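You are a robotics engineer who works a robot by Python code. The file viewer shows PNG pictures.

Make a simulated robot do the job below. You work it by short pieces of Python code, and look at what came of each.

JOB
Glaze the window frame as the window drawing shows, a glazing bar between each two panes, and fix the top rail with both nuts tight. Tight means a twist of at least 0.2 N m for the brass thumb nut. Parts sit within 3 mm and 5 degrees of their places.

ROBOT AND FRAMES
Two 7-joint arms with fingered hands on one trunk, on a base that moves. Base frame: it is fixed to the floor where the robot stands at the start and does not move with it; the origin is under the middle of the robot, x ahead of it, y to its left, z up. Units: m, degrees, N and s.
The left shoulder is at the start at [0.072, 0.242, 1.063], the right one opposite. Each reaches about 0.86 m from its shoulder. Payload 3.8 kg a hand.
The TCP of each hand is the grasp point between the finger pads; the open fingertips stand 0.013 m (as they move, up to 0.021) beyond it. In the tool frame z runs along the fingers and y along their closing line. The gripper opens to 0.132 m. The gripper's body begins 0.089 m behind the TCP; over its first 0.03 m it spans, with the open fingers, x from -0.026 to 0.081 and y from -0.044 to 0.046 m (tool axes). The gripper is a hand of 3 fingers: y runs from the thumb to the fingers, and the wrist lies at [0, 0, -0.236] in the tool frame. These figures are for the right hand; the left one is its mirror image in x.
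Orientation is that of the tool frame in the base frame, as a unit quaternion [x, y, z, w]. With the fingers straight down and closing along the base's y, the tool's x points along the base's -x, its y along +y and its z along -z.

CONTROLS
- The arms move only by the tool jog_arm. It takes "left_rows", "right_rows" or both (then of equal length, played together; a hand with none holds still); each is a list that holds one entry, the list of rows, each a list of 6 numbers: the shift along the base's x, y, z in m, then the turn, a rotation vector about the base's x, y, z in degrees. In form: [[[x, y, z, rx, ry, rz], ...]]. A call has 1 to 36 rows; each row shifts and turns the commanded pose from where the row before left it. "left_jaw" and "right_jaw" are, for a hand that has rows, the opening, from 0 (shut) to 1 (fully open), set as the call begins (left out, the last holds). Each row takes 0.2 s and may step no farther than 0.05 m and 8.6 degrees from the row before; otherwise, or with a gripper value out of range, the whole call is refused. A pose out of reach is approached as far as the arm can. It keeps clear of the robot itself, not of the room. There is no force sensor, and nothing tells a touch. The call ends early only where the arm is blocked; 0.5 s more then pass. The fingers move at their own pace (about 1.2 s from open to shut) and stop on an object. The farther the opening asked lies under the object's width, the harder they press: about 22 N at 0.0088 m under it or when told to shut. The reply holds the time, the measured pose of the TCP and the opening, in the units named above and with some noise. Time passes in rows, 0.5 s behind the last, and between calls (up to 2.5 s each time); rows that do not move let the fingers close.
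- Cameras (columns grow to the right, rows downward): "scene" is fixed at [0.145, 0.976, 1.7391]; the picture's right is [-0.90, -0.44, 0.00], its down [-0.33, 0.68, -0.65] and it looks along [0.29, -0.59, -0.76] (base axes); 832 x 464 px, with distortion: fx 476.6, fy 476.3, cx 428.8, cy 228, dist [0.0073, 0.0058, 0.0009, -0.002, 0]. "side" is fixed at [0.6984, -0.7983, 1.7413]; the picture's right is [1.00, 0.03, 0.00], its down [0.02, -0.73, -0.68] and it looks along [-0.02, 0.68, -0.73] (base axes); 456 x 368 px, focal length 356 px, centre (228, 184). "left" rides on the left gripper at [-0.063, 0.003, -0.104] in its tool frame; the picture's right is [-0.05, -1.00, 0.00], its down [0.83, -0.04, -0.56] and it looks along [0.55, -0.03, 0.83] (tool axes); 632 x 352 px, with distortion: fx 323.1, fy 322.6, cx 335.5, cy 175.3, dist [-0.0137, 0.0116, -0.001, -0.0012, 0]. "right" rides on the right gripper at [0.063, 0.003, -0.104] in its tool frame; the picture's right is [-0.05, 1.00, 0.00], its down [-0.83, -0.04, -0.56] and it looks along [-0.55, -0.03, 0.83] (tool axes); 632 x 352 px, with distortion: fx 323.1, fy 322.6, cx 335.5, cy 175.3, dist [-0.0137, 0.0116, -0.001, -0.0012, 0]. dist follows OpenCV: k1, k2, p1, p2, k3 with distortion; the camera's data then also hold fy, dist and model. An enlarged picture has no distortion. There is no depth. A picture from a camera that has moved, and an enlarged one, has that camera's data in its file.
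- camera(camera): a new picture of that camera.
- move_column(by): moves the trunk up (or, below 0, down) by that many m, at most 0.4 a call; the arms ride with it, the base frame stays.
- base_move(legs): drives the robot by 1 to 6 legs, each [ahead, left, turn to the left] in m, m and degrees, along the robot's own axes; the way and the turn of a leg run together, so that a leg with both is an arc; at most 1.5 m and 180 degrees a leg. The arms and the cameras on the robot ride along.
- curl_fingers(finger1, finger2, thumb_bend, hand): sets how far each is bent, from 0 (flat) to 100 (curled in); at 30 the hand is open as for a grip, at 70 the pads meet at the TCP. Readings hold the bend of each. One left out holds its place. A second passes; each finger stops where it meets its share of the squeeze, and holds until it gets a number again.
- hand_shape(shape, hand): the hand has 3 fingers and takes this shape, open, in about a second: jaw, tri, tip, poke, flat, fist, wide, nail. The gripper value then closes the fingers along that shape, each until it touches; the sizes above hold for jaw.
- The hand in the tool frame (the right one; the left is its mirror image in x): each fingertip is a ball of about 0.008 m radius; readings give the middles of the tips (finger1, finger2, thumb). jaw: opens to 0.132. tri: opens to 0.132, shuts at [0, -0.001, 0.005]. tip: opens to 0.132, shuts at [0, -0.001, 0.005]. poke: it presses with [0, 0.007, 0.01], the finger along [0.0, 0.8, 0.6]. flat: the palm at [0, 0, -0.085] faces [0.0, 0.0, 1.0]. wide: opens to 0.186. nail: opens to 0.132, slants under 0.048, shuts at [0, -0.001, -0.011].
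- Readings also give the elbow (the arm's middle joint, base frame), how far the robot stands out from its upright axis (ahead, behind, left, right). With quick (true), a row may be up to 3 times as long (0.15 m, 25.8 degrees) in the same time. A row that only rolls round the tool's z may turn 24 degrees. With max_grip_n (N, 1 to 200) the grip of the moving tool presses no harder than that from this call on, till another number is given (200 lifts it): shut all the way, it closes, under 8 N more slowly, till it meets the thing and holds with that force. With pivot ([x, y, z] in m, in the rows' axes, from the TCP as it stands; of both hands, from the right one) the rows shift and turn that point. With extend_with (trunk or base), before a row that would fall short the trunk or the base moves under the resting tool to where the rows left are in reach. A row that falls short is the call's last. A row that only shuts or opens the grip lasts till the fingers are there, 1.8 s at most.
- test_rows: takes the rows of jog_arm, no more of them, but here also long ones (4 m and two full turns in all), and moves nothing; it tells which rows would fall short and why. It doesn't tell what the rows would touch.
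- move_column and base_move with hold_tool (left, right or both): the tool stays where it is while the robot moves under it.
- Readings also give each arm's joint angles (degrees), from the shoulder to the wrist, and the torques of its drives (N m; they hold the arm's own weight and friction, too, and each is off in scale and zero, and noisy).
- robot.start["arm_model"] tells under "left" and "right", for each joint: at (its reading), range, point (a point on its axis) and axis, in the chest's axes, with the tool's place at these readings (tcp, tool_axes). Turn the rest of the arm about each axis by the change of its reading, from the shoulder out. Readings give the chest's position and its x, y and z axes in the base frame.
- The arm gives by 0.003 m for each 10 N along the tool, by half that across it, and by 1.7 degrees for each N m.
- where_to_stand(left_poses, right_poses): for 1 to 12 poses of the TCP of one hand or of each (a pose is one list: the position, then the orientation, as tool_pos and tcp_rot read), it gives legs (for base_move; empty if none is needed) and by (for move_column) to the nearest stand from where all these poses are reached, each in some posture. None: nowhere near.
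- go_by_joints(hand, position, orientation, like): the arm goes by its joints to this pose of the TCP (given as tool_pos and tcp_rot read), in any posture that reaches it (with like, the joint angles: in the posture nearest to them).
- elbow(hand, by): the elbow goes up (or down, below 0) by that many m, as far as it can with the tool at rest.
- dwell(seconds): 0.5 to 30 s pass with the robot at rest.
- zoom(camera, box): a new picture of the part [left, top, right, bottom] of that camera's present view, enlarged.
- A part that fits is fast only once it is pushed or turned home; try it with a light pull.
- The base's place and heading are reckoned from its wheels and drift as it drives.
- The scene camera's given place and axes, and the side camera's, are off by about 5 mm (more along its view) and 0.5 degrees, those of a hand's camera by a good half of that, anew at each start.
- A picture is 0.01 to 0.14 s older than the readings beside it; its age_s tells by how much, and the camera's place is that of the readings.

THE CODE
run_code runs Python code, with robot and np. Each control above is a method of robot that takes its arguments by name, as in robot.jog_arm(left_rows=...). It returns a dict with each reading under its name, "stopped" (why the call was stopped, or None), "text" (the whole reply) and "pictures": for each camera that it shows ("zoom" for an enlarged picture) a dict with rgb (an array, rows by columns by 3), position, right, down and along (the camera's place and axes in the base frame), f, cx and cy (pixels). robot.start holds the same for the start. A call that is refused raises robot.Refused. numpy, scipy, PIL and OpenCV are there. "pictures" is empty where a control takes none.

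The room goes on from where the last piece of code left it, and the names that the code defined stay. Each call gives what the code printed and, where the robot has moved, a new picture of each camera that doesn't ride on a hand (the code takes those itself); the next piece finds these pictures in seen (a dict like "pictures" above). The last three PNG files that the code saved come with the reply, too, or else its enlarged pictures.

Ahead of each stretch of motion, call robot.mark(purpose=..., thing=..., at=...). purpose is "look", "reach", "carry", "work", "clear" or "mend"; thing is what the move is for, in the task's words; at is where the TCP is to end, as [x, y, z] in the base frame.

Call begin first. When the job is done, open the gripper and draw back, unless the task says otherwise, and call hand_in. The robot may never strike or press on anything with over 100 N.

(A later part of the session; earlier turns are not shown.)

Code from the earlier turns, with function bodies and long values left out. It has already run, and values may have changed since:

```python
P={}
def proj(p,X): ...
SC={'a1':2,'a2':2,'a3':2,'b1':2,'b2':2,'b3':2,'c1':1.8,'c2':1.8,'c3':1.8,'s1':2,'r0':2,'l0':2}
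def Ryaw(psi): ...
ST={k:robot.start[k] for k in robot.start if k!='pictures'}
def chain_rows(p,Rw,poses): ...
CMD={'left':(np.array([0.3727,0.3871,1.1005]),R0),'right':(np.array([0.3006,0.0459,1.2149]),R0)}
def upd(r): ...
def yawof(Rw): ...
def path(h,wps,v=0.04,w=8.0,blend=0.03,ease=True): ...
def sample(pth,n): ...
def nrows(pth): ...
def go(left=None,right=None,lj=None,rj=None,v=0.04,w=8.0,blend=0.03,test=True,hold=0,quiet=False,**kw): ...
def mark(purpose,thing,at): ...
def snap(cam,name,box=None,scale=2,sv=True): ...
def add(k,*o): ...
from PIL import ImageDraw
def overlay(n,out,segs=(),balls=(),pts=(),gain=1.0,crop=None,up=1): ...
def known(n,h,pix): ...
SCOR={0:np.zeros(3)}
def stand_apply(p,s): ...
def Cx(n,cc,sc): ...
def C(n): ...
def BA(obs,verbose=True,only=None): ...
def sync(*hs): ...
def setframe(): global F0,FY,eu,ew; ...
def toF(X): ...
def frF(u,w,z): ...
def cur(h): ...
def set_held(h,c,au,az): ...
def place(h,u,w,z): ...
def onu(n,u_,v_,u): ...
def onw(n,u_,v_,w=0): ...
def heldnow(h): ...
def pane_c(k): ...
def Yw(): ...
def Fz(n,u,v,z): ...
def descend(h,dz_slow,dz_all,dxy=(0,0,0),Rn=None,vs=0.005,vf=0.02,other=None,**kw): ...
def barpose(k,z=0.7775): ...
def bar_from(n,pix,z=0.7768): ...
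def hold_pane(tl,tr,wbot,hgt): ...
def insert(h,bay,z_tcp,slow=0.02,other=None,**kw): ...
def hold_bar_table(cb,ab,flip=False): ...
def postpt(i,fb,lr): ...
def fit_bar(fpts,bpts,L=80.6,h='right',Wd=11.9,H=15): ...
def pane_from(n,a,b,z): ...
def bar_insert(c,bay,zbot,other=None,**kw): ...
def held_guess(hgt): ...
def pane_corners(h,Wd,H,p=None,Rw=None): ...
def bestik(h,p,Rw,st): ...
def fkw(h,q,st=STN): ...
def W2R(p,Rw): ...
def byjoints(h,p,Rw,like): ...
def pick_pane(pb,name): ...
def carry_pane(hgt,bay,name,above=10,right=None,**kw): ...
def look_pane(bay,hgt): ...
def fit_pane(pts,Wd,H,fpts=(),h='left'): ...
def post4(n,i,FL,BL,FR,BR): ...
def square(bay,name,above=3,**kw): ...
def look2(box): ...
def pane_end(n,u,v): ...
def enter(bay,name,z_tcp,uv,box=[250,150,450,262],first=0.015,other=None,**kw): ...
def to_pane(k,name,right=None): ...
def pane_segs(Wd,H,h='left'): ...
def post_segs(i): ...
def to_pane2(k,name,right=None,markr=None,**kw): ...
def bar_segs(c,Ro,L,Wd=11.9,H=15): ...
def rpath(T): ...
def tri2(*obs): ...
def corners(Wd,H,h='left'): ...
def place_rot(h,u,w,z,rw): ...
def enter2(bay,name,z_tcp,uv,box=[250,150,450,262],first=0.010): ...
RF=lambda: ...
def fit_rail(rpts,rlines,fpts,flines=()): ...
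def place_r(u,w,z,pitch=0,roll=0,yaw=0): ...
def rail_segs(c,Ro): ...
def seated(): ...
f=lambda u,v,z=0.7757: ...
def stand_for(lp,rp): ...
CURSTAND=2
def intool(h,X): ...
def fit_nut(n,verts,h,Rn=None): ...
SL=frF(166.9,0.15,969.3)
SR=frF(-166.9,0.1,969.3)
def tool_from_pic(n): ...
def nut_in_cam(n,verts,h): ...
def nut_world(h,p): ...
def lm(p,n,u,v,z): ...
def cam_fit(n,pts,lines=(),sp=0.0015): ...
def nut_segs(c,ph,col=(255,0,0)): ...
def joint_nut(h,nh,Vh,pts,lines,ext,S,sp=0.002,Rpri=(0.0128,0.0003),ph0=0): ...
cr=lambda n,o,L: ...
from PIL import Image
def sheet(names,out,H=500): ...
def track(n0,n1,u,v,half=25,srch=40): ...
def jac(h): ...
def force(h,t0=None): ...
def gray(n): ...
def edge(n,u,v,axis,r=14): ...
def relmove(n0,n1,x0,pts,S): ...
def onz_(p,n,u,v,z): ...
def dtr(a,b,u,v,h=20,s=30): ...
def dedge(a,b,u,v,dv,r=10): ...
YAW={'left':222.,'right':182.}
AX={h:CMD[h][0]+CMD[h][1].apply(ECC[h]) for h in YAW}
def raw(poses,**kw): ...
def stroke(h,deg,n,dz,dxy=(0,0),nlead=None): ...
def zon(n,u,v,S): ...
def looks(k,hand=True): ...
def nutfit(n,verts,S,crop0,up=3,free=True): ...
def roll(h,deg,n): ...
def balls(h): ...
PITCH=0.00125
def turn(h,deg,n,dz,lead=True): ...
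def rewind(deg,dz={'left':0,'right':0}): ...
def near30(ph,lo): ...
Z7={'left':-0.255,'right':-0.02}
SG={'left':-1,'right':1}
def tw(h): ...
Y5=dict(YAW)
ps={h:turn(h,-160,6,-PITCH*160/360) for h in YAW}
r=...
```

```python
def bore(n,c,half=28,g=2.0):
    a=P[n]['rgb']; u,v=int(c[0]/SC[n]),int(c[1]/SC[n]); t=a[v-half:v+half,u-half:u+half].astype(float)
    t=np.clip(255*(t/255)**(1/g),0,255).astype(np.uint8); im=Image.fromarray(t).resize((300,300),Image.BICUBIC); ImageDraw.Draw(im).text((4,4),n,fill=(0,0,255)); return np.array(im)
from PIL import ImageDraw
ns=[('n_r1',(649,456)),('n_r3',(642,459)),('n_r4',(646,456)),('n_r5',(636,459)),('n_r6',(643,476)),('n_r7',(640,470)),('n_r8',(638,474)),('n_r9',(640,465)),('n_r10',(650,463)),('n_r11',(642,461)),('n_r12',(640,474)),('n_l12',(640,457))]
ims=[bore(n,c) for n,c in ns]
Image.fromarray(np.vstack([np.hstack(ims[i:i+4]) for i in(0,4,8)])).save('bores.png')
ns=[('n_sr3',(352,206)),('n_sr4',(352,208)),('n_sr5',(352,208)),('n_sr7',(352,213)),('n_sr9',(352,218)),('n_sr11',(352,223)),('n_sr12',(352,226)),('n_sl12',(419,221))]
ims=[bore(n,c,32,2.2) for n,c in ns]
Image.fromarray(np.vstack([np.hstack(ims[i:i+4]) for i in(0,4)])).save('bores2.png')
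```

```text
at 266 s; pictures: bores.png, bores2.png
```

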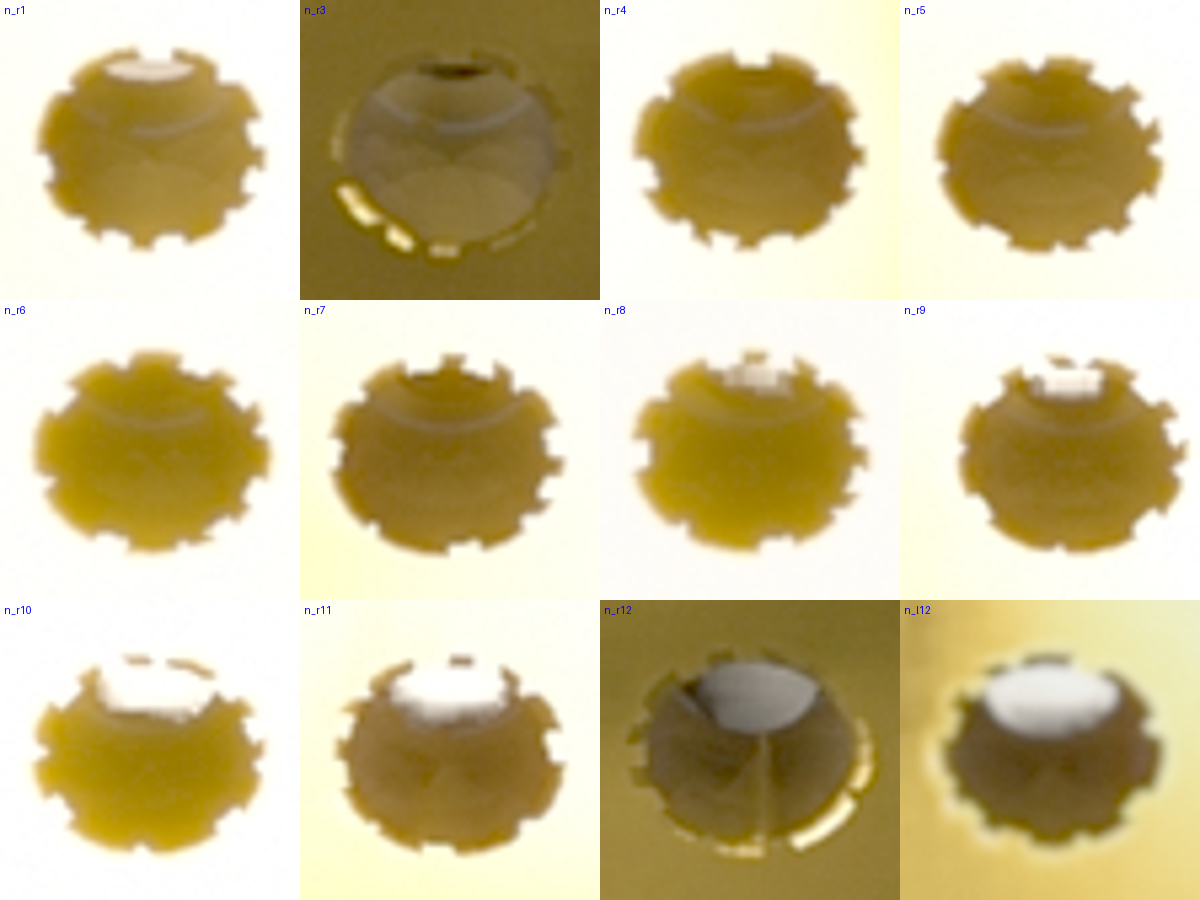

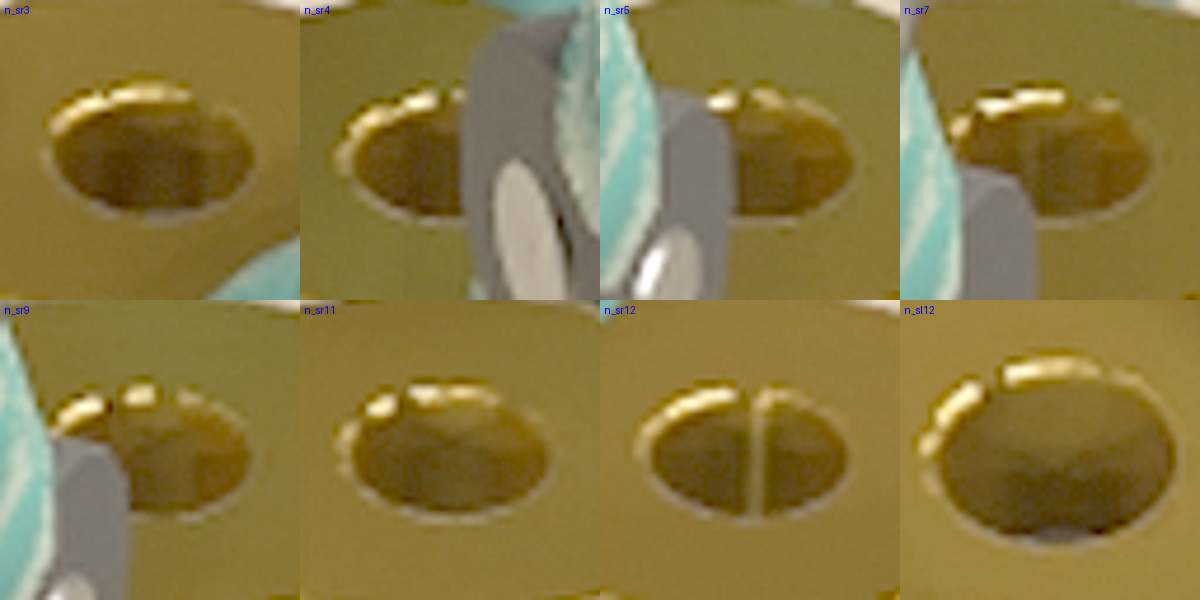

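```python
LOG=[]
def tight_step(hs,deg,k):
    r=raw({h:stroke(h,deg,int(np.ceil(deg/8)),0.0) for h in hs})
    LOG.append((k,dict(YAW),{h:round(tw(h),2) for h in YAW})); print('   ==>',LOG[-1])
    for h in hs:
        snap(h,'t_%s%d'%(h[0],k),[200,20,460,230],2,sv=False)
        snap('scene','t_s%s%d'%(h[0],k),[395,178,430,213] if h=='left' else [440,93,475,128],1,sv=False)
    return r
mark('work','brass thumb nuts',AX['right'])
todo=['left','right']; k=0
while todo and k<3:
    k+=1; r=tight_step(todo,8,k); todo=[h for h in todo if tw(h)<0.32]
    if r['stopped']: break
def strip(h,ks,out):
    rows=[]
    for kind in('t_%s%%d'%h[0],'t_s%s%%d'%h[0]):
        ims=[]
        for k in ks:
            if kind%k not in P: continue
            im=Image.fromarray(P[kind%k]['rgb'])
            b=(220,130,420,330) if kind[2]!='s' else ((300,120,540,360) if h=='left' else (232,120,472,360))
            ims.append(np.array(im.crop(b).resize((480,480),Image.BICUBIC)))
        rows.append(np.hstack(ims))
    Image.fromarray(np.vstack(rows)).save(out)
strip('left',range(1,k+1),'tl.png'); strip('right',range(1,k+1),'tr.png')
```

```text
left pos [0.5084 0.3155 0.9766] err [ 1.8  0.  -0. ] roterr [-0.07  0.25  0.32] open 0.017 q7 -83.6 tq [14.05, 4.63, 7.55, -1.91, -0.7, -0.46, -0.44] F [2.3 2.6 5. ]
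right pos [ 0.5563 -0.0137  0.9765] err [0.1 1.4 1.1] roterr [ 0.08 -0.08  0.2 ] open 0.018 q7 99.7 tq [12.34, 2.55, 6.13, -2.52, 0.11, -0.58, 0.21] F [ 0.6 -1.6  1.5]
t 266.5 stopped None
   ==> (1, {'left': np.float64(-23.510339682049846), 'right': np.float64(-84.32586275652682)}, {'left': 0.18, 'right': 0.23})
left pos [0.5083 0.3155 0.9766] err [ 1.7  0.  -0. ] roterr [-0.16  0.28  0.64] open 0.0169 q7 -91.1 tq [14.28, 4.7, 7.62, -1.97, -0.7, -0.35, -0.53] F [2.  2.7 5.6]
right pos [ 0.5565 -0.0133  0.9766] err [0.3 1.8 1.2] roterr [ 0.16 -0.17  0.74] open 0.0178 q7 106.7 tq [12.35, 2.28, 5.54, -3.37, 0.28, -0.84, 0.22] F [ 0.6 -2.5  1.7]
t 267.0 stopped None
   ==> (2, {'left': np.float64(-31.510339682049846), 'right': np.float64(-92.32586275652682)}, {'left': 0.28, 'right': 0.24})
left pos [0.5062 0.3172 0.9764] err [-0.4  1.7 -0.2] roterr [0.08 0.22 0.12] open 0.0166 q7 -99.8 tq [13.07, 4.29, 8.16, -1.3, -0.5, -1.0, -0.39] F [3.6 0.9 3.4]
right pos [ 0.5566 -0.0134  0.9767] err [0.4 1.7 1.3] roterr [ 0.13 -0.34  0.47] open 0.0178 q7 114.5 tq [12.01, 2.05, 6.08, -2.73, 0.43, -0.65, 0.3] F [-0.5 -2.   1.2]
t 267.7 stopped None
   ==> (3, {'left': np.float64(-39.510339682049846), 'right': np.float64(-100.32586275652682)}, {'left': 0.14, 'right': 0.32})
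at 268 s; pictures: scene, side, tl.png, tr.png
```

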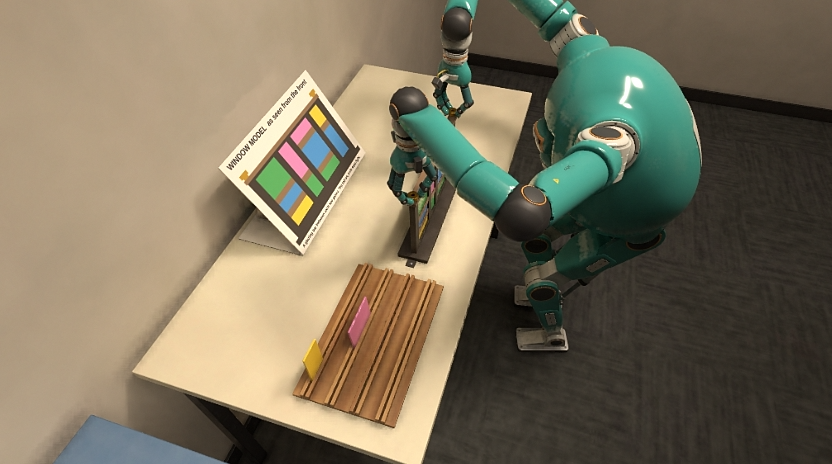

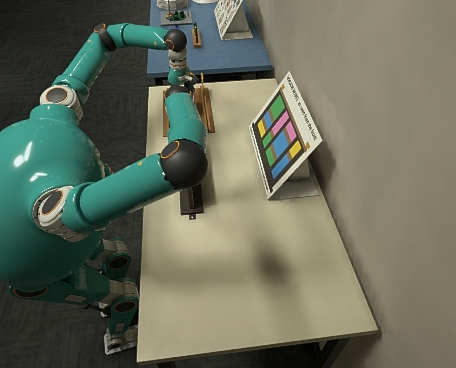

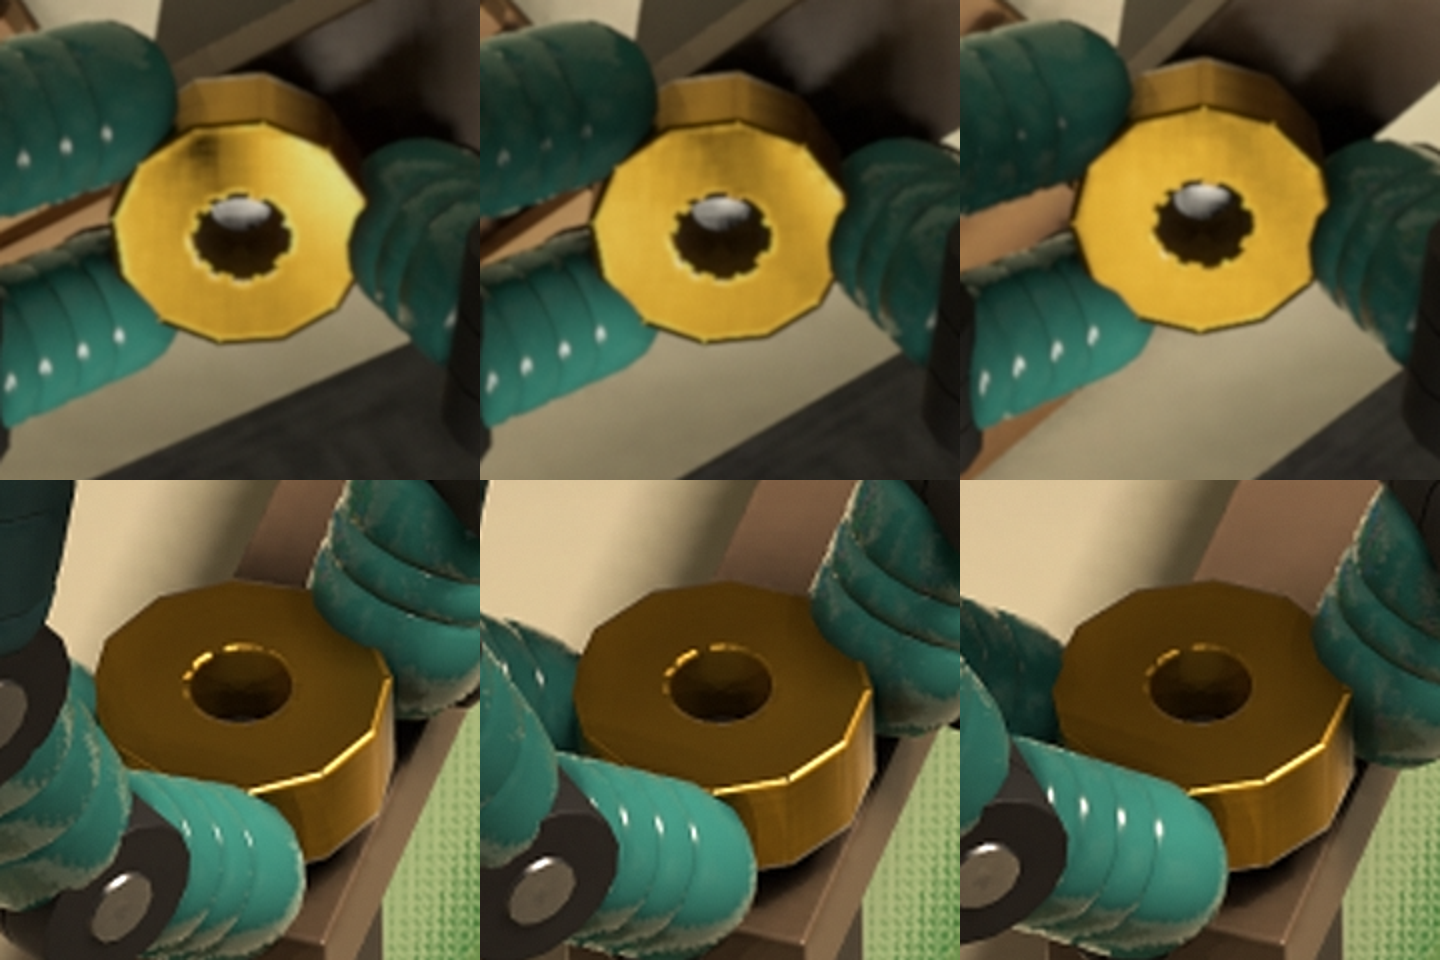

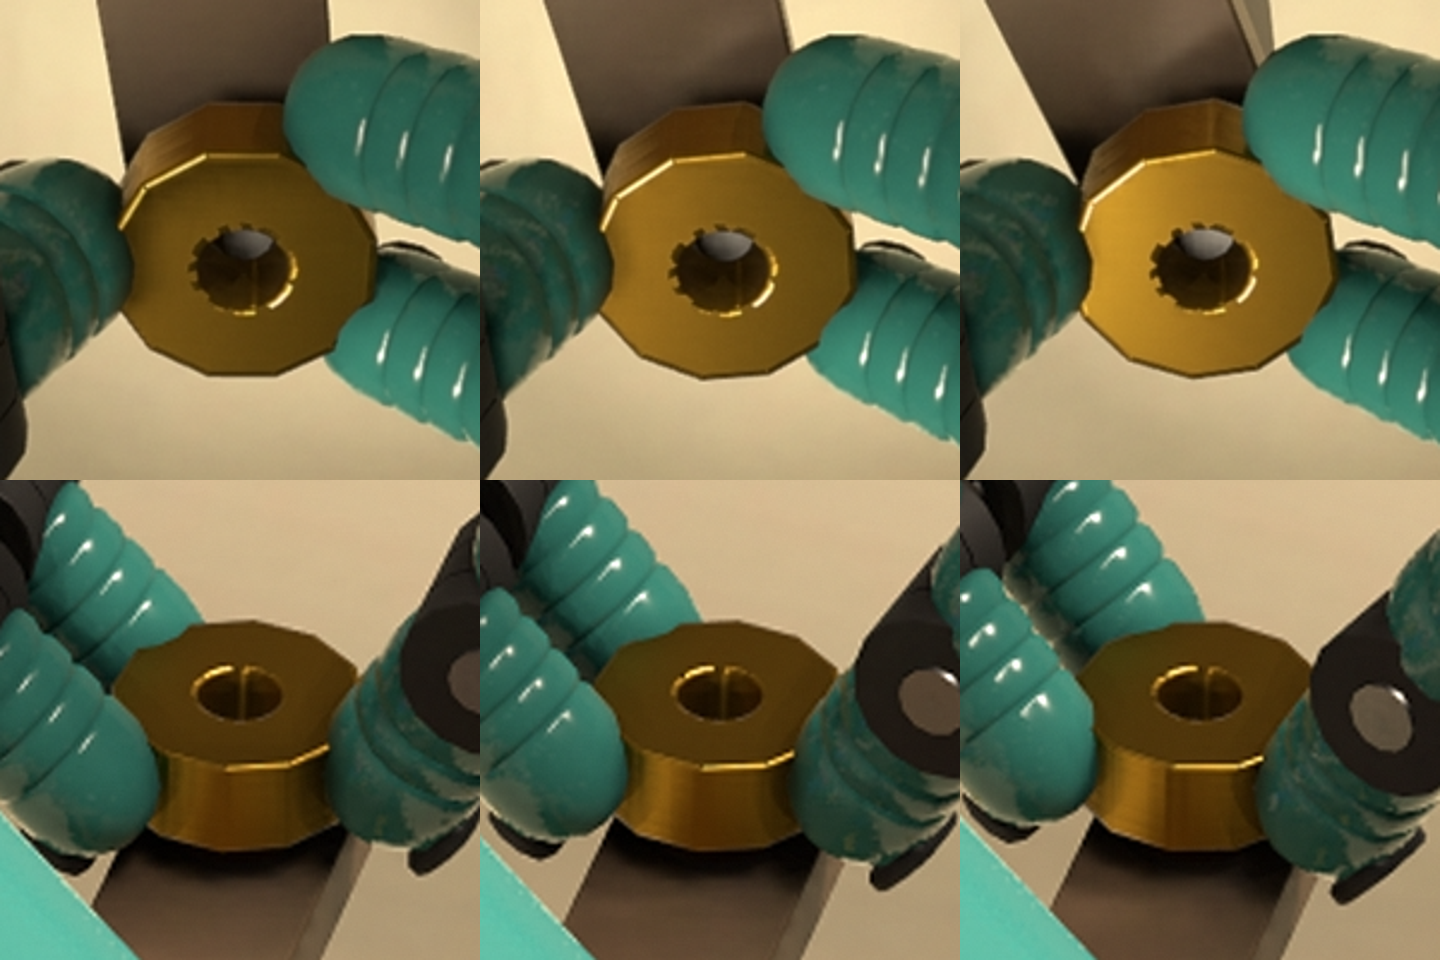

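```python
from scipy.ndimage import map_coordinates, gaussian_filter
def phase_fit(n,S,z0=0.9762,show=False):
    """edge fit of the top face's outline against the background (far side) and the bright front edge"""
    p=C(n); a=P[n]['rgb'].astype(float)
    brass=(a[...,0]-a[...,2])/(a.sum(2)+10)   # brass is strongly yellow
    g=gaussian_filter(a.mean(2),0.7); b=gaussian_filter(brass,0.7)
    gx=np.gradient(g,axis=1); gy=np.gradient(g,axis=0)
    teal=gaussian_filter((a[...,1]>a[...,0]+3).astype(float),3)>0.03
    best=[]
    t=np.linspace(0.05,0.95,14)
    for ph in np.arange(0,30,0.25):
        sc=[]
        for z in z0+np.arange(-4,5)*0.0001:
          for R in(0.0127,0.0128,0.0129):
            th=np.radians(ph+30*np.arange(13)); V=proj(p,np.stack([S[0]+R*np.cos(th),S[1]+R*np.sin(th),0*th+z],1))-0.5
            Q=(V[:-1,None]*(1-t[:,None])+V[1:,None]*t[:,None]); d=V[1:]-V[:-1]; nn=np.stack([d[:,1],-d[:,0]],1)/np.linalg.norm(d,axis=1)[:,None]
            q=Q.reshape(-1,2).T[::-1]; e=np.abs(map_coordinates(gx,q,order=1).reshape(12,-1)*nn[:,:1]+map_coordinates(gy,q,order=1).reshape(12,-1)*nn[:,1:])
            ok=map_coordinates(teal.astype(float),q,order=0).reshape(12,-1)<0.5
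            sc.append((np.sqrt(e[ok]).mean(),z,R))
        best.append((*max(sc),ph))
    s,z,R,ph=max(best); return ph,round(z*1000,2),R,round(s,2)
for n in('n_sl12','t_sl1','t_sl2','t_sl3'): print(n,phase_fit(n,SL))
for n in('n_sr12','t_sr1','t_sr2','t_sr3'): print(n,phase_fit(n,SR))
def vtrack(ns,u,v):
    print([tuple(np.round(track(ns[0],n,u,v,5,14)[:2],1).tolist()) for n in ns])
ims=[]
for ns,b in((('n_sl12','t_sl1','t_sl2','t_sl3'),(430,200,510,280)),(('n_sr12','t_sr1','t_sr2','t_sr3'),(320,200,400,280))):
    ims.append(np.hstack([np.array(Image.fromarray(P[n]['rgb']).crop(b).resize((400,400),Image.BICUBIC)) for n in ns]))
Image.fromarray(np.vstack(ims)).save('ph.png')
```

```text
n_sl12 (np.float64(5.5), np.float64(976.5), 0.0127, np.float64(4.27))
t_sl1 (np.float64(0.75), np.float64(976.5), 0.0127, np.float64(5.14))
t_sl2 (np.float64(24.5), np.float64(976.4), 0.0127, np.float64(5.01))
t_sl3 (np.float64(22.75), np.float64(976.4), 0.0127, np.float64(5.23))
n_sr12 (np.float64(17.25), np.float64(976.6), 0.0127, np.float64(5.67))
t_sr1 (np.float64(17.5), np.float64(976.6), 0.0127, np.float64(5.55))
t_sr2 (np.float64(15.0), np.float64(976.6), 0.0127, np.float64(5.7))
t_sr3 (np.float64(10.0), np.float64(976.6), 0.0127, np.float64(4.82))
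at 268 s; pictures: ph.png
```

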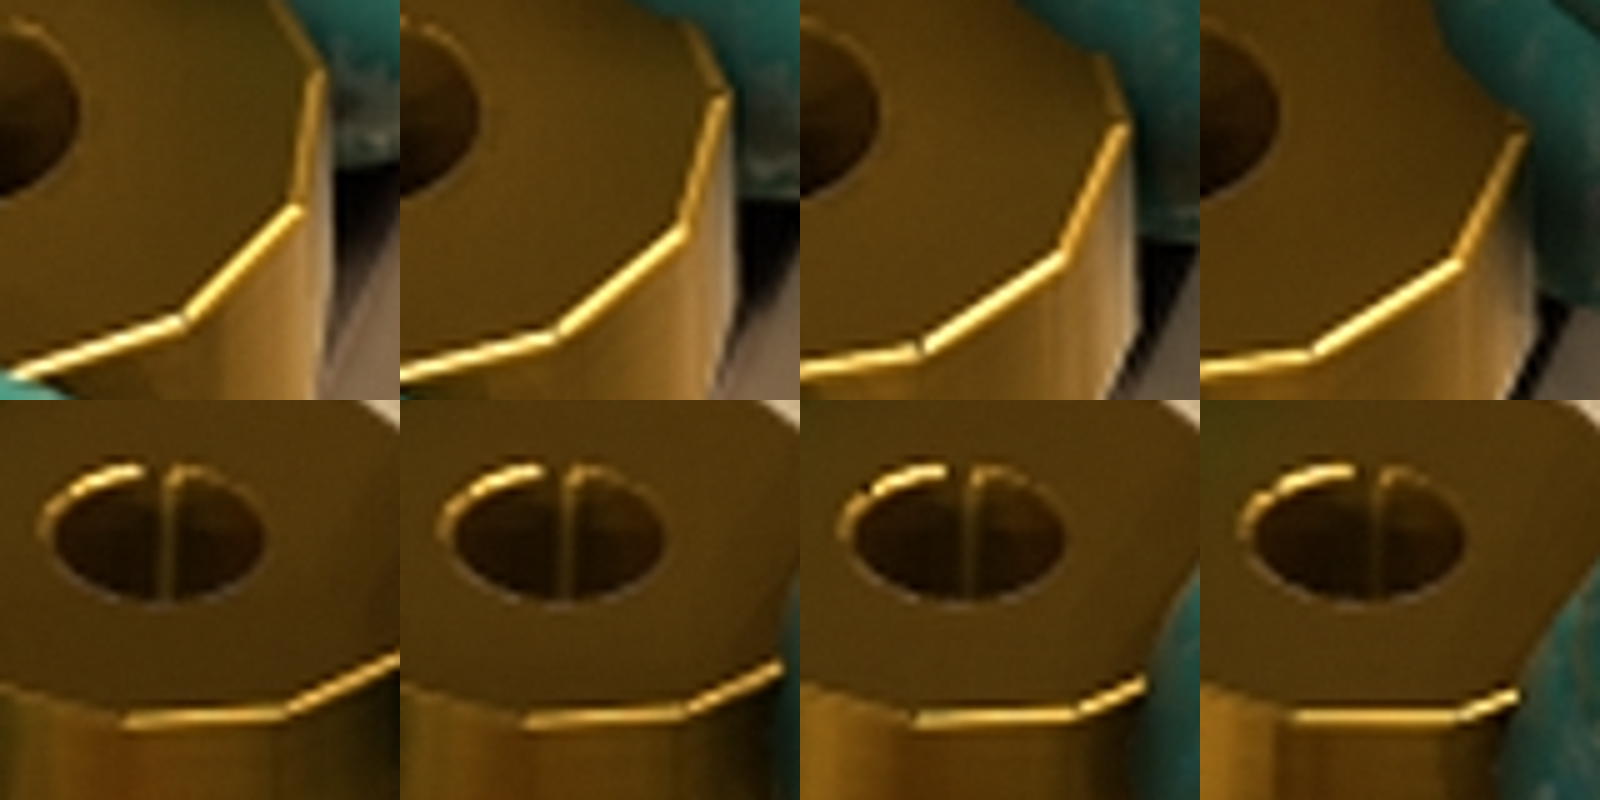

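```python
mark('work','brass thumb nuts',AX['right'])
r=raw({'left':stroke('left',21,3,0.0),'right':stroke('right',6,3,0.0)})
print({h:round(tw(h),2) for h in YAW})
k=4
for h in YAW:
    snap(h,'t_%s%d'%(h[0],k),[200,20,460,230],2,sv=False)
    snap('scene','t_s%s%d'%(h[0],k),[395,178,430,213] if h=='left' else [440,93,475,128],1,sv=False)
print(phase_fit('t_sl4',SL,0.9764),phase_fit('t_sr4',SR,0.9765))
strip('left',(2,3,4),'tl.png'); strip('right',(2,3,4),'tr.png')
```

```text
left pos [0.5062 0.3192 0.9767] err [-0.4  3.7  0.1] roterr [-0.07  0.57  0.28] open 0.0168 q7 -120.7 tq [14.81, 2.95, 8.53, -1.01, -0.43, -1.62, -0.6] F [ 5.9 -1.   5. ]
right pos [ 0.5571 -0.0107  0.9777] err [0.9 4.4 2.3] roterr [ 0.21 -0.28  0.26] open 0.0171 q7 120.1 tq [11.69, 1.46, 5.71, -1.45, 0.97, -1.38, 0.0] F [-2.4 -5.4  1. ]
t 268.9 stopped None
{'left': 0.34, 'right': 0.02}
(np.float64(15.75), np.float64(976.4), 0.0127, np.float64(4.15)) (np.float64(20.25), np.float64(976.7), 0.0127, np.float64(3.64))
at 269 s; pictures: scene, side, tl.png, tr.png
```

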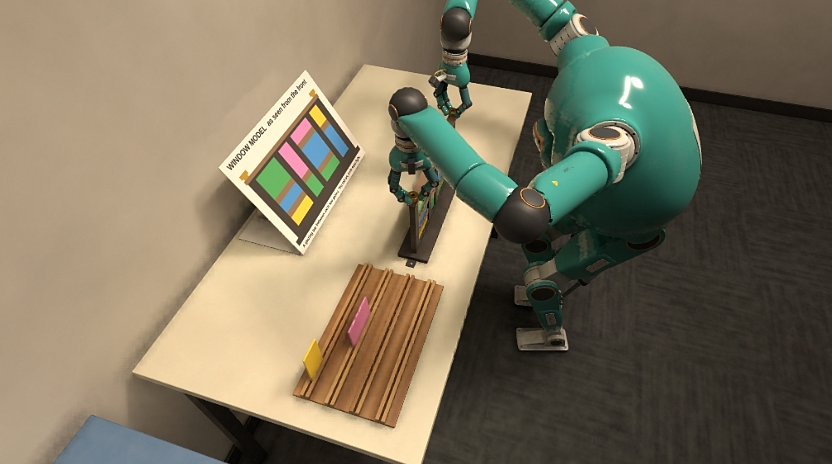

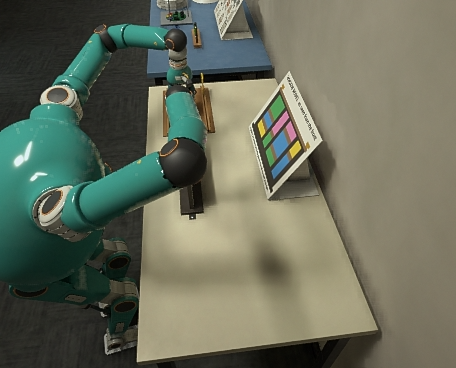

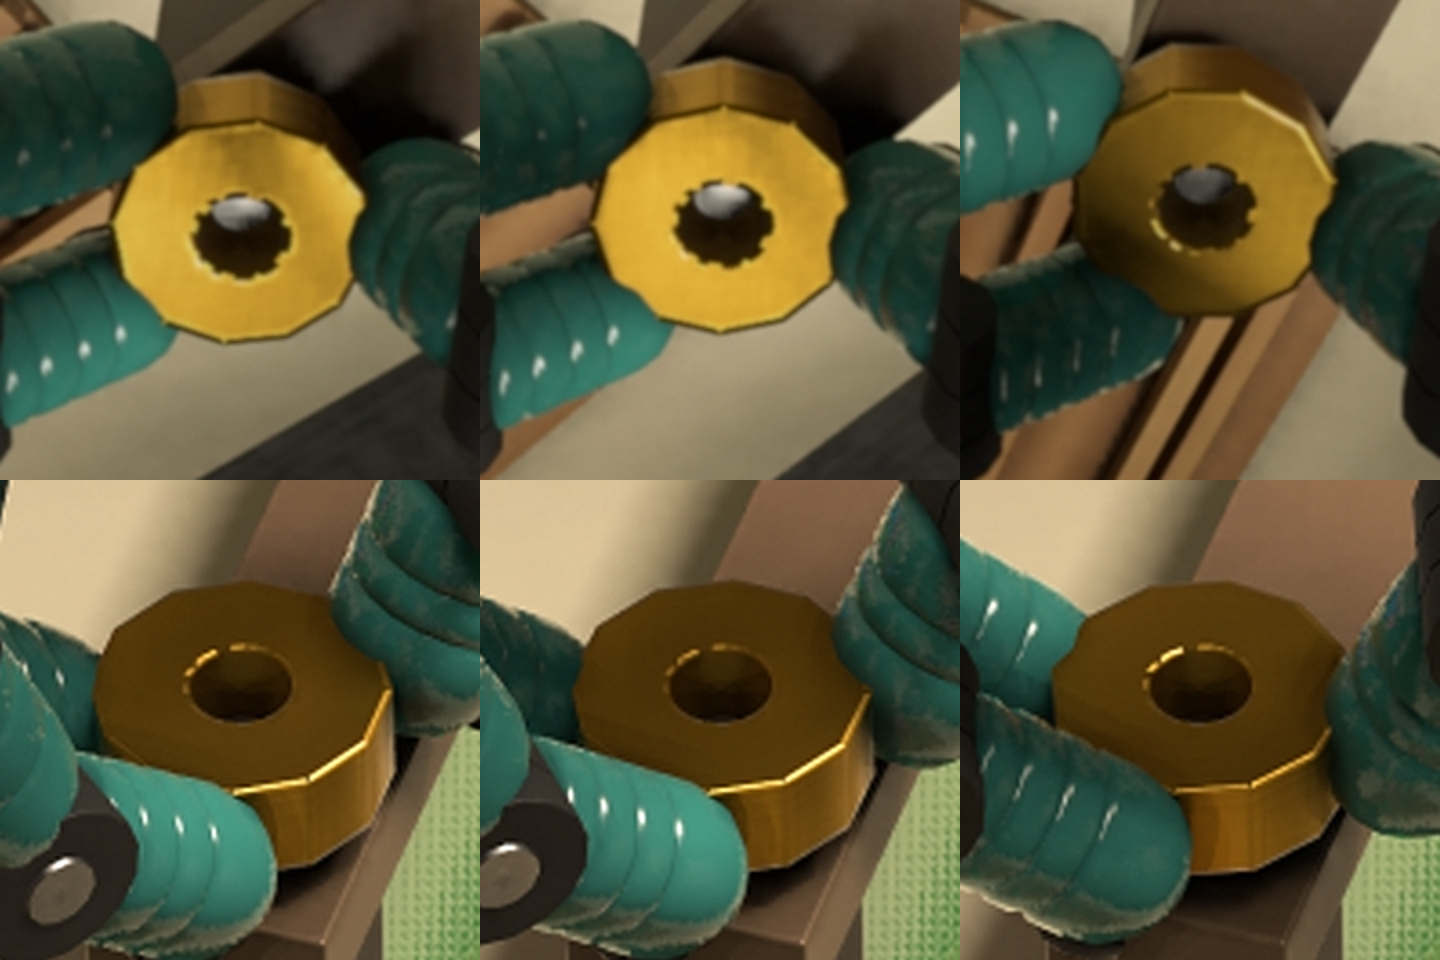

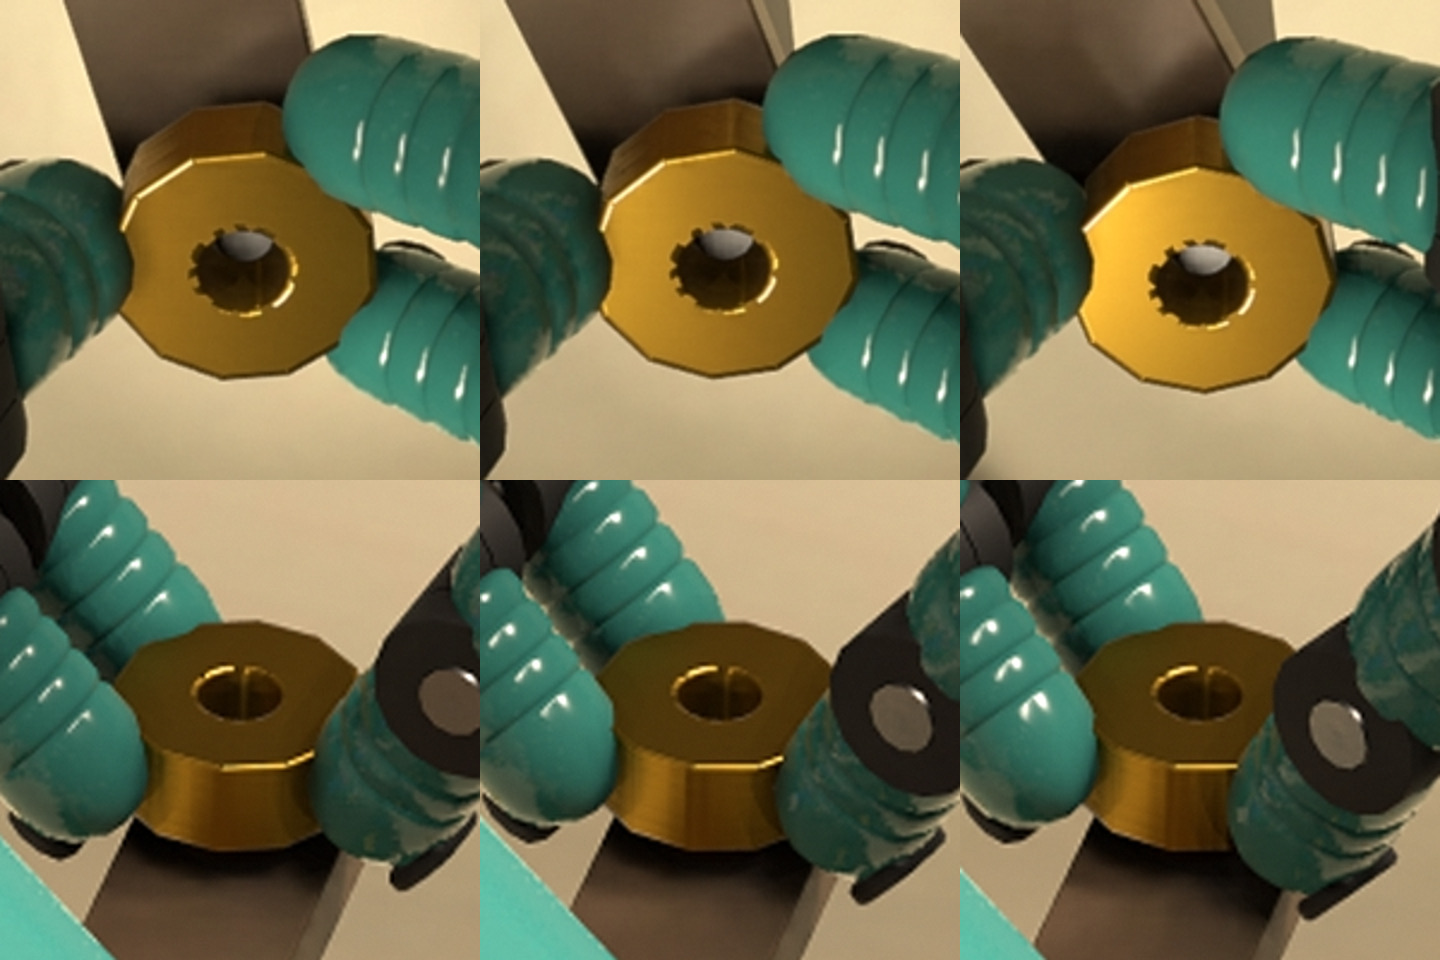

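```python
ps={}
for h in YAW:
    Rw=Ryaw(YAW[h]); A=AX[h].copy(); bk=-np.array([np.cos(np.radians(22)),np.sin(np.radians(22)),0])
    ps[h]=[(A.copy(),Rw)]+[(A+np.array([0,0,z])+bk*b,Rw) for z,b in((0.008,0),(0.03,0),(0.06,0.008),(0.09,0.025),(0.11,0.045),(0.12,0.06))]
s=SCOR[CURSTAND]
t=robot.test_rows(**{h+'_rows':[chain_rows(*CMD[h],ps[h])] for h in ps}); print(t['text'][:600])
assert t['text'].startswith('every row is in reach')
mark('clear','brass thumb nuts',ps['right'][-1][0])
r=raw(ps,left_jaw=0.45,right_jaw=0.45)
looks(13,hand=False)
print(phase_fit('n_sl13',SL,0.9764),phase_fit('n_sr13',SR,0.9765))
snap('scene','fin_s',[370,95,490,275],2)
snap('scene','fin_d',[215,65,375,260],2)
```

```text
every row is in reach
left fingertips at the last pose, as now bent (base frame): [[0.464, 0.294, 1.092], [0.447, 0.312, 1.093], [0.429, 0.287, 1.093]]
right fingertips at the last pose, as now bent (base frame): [[0.509, -0.025, 1.094], [0.508, -0.049, 1.093], [0.478, -0.028, 1.095]]
left pos [0.4531 0.2942 1.0998] err [2.2 1.2 3.2] roterr [-0.04  0.16 -0.13] open 0.06 q7 -115.7 tq [10.14, 1.67, 5.62, -1.54, 0.09, 0.02, -0.2] F [-0.2 -0.  -3.7]
right pos [ 0.5025 -0.0366  1.0989] err [1.9 0.9 3.5] roterr [ 0.05 -0.25  0.26] open 0.06 q7 125.5 tq [9.74, 0.99, 5.41, -3.9, 0.01, -0.06, 0.02] F [ 0.8  1.3 -3.3]
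t 271.8 stopped None
(np.float64(17.5), np.float64(976.1), 0.0129, np.float64(4.26)) (np.float64(29.75), np.float64(976.6), 0.0128, np.float64(1.01))
at 272 s; pictures: scene, side, pair.png, fin_s.png, fin_d.png
```

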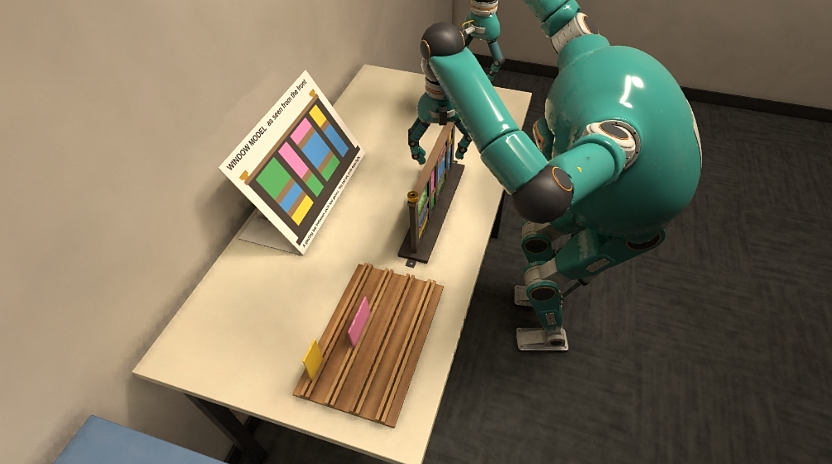

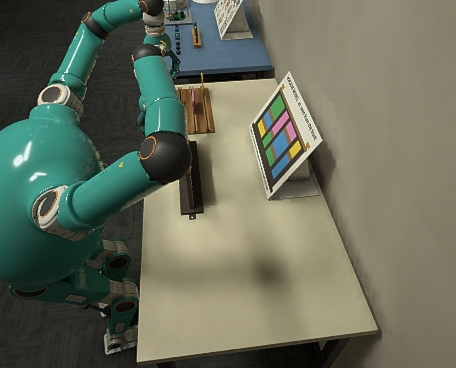

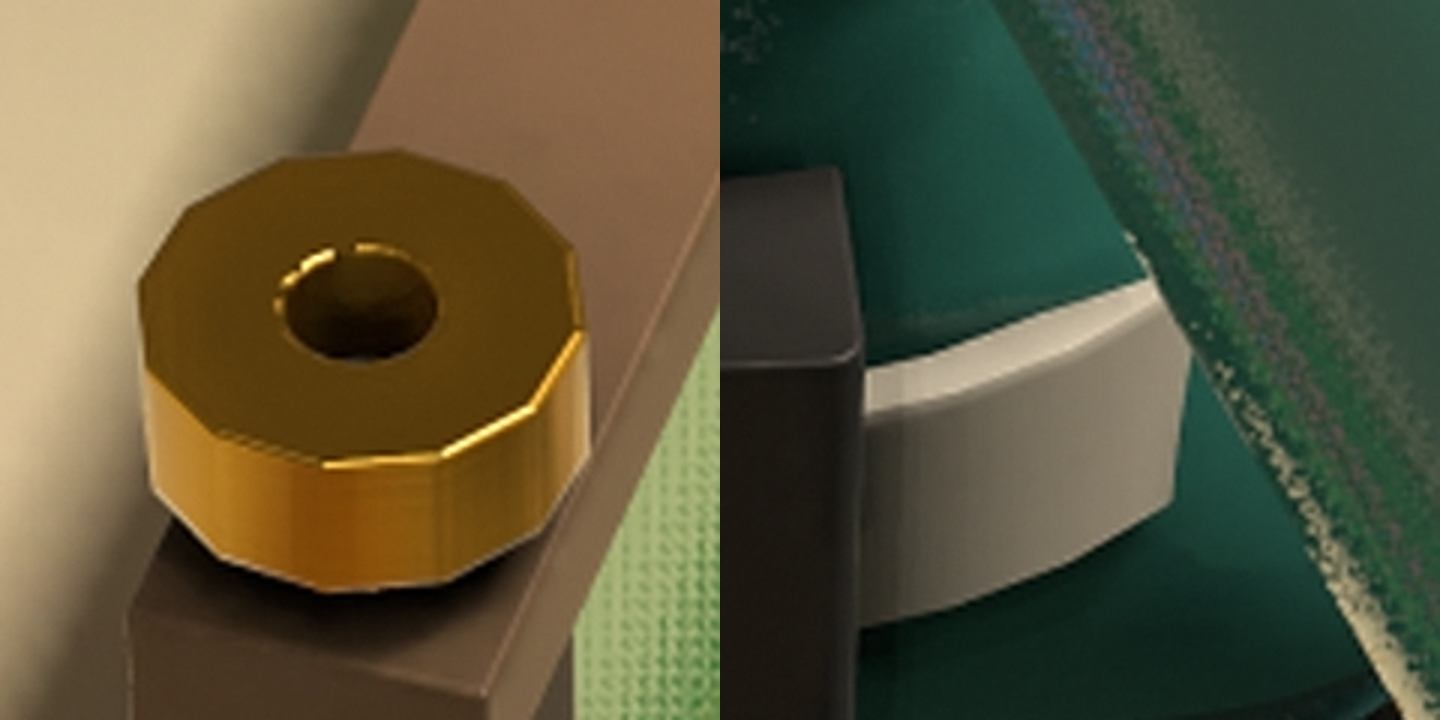

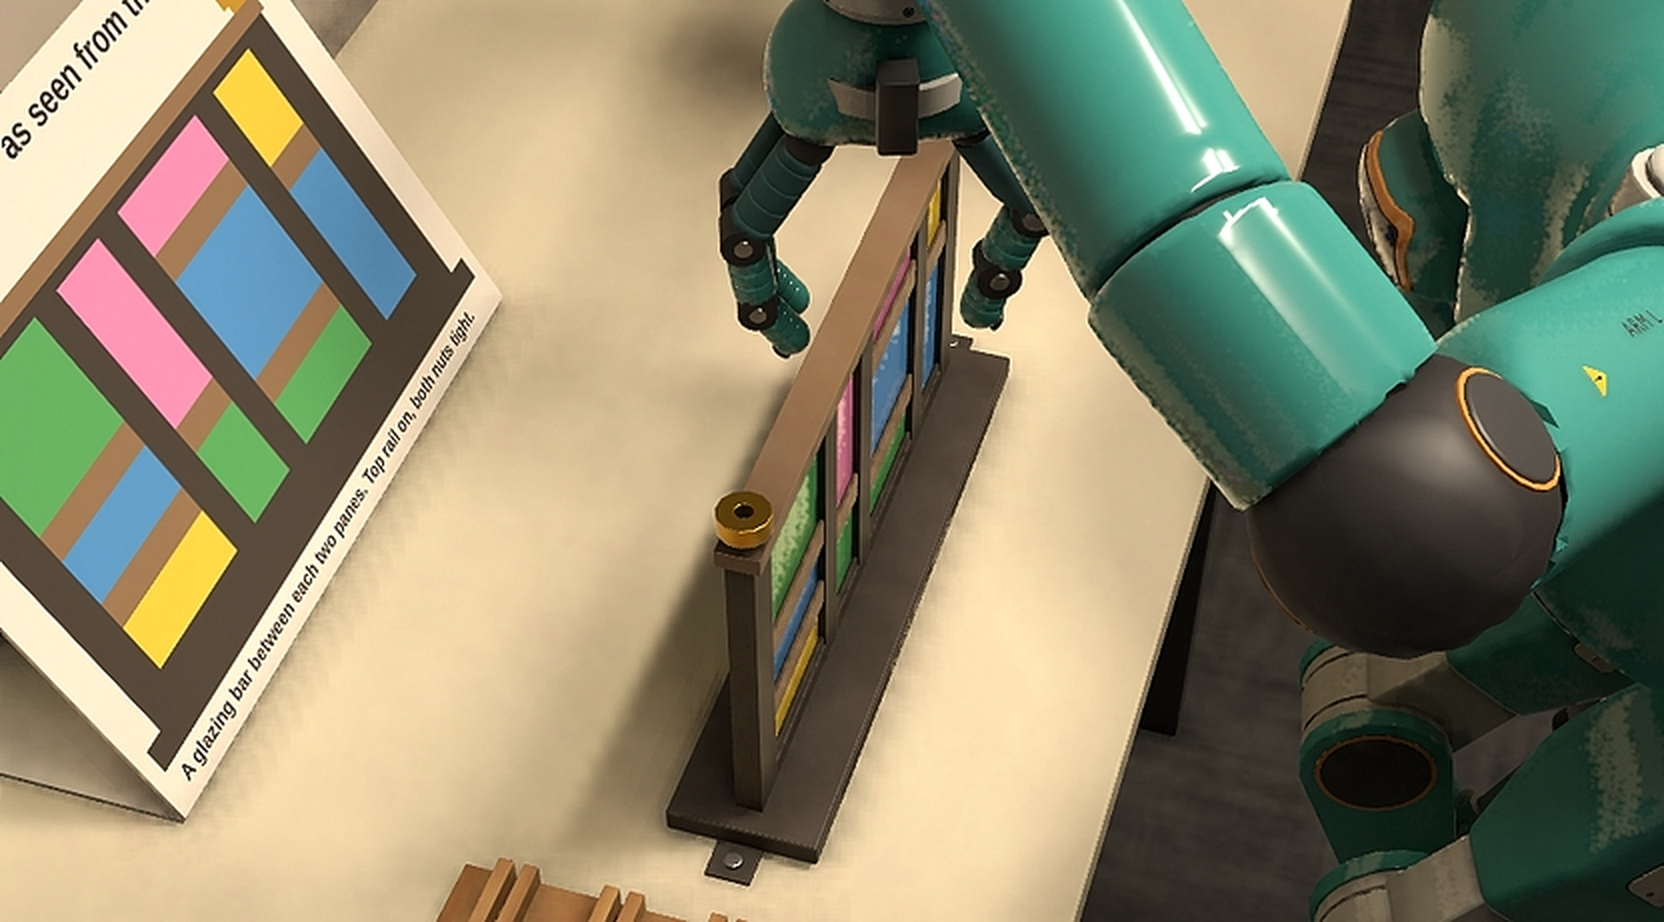

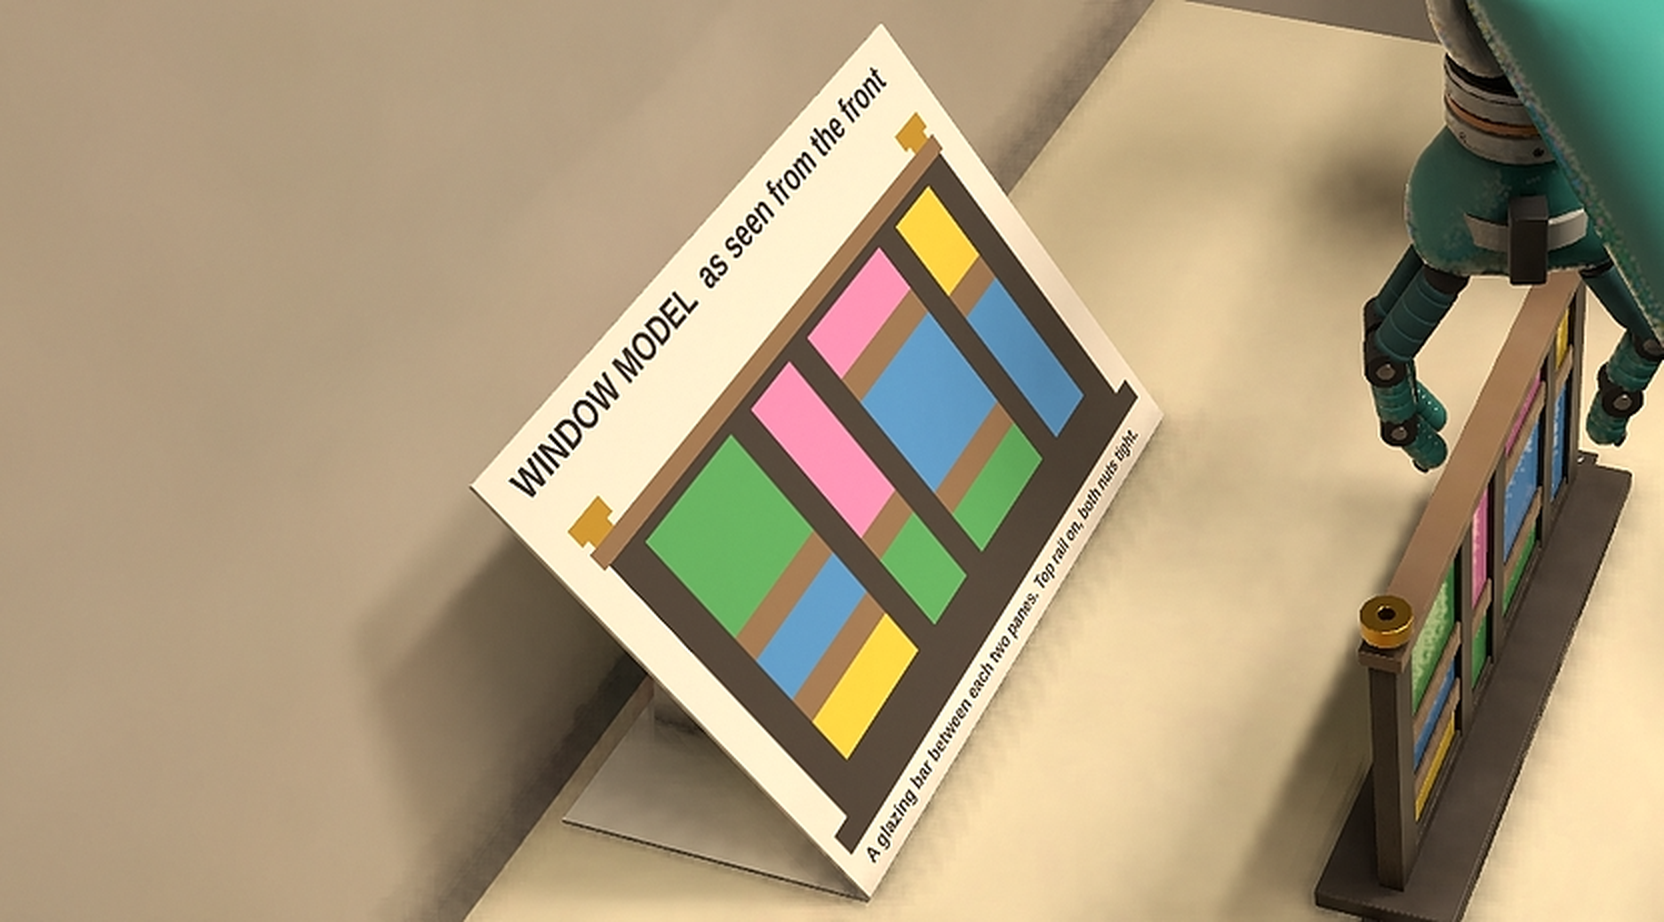

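```python
snap('right','fin_r',None,2); snap('left','fin_l',None,2)
p=C('fin_r'); uv=proj(p,np.r_[SR[:2],0.9763])[0]; print(uv)
snap('right','fin_rn',[uv[0]-45,uv[1]-28,uv[0]+45,uv[1]+28],2,sv=False)
overlay('fin_rn','o1.png',nut_segs(np.r_[SR[:2],0.9763],10.5),gain=1.2)
```

```text
[401.6711   5.7529]
Traceback (most recent call last):
  File "code213", line 3, in <module>
    snap('right','fin_rn',[uv[0]-45,uv[1]-28,uv[0]+45,uv[1]+28],2,sv=False)
    ~~~~^^^^^^^^^^^^^^^^^^^^^^^^^^^^^^^^^^^^^^^^^^^^^^^^^^^^^^^^^^^^^^^^^^^
  File "code18", line 70, in snap
    p=robot.camera(camera=cam)['pictures'][cam] if box is None else robot.zoom(camera=cam,box=[int(b) for b in box])['pictures']['zoom']
                                                                    ~~~~~~~~~~^^^^^^^^^^^^^^^^^^^^^^^^^^^^^^^^^^^^^^
Refused: -22 is not a number from 0 to 352
at 272 s; pictures: fin_r.png, fin_l.png
```

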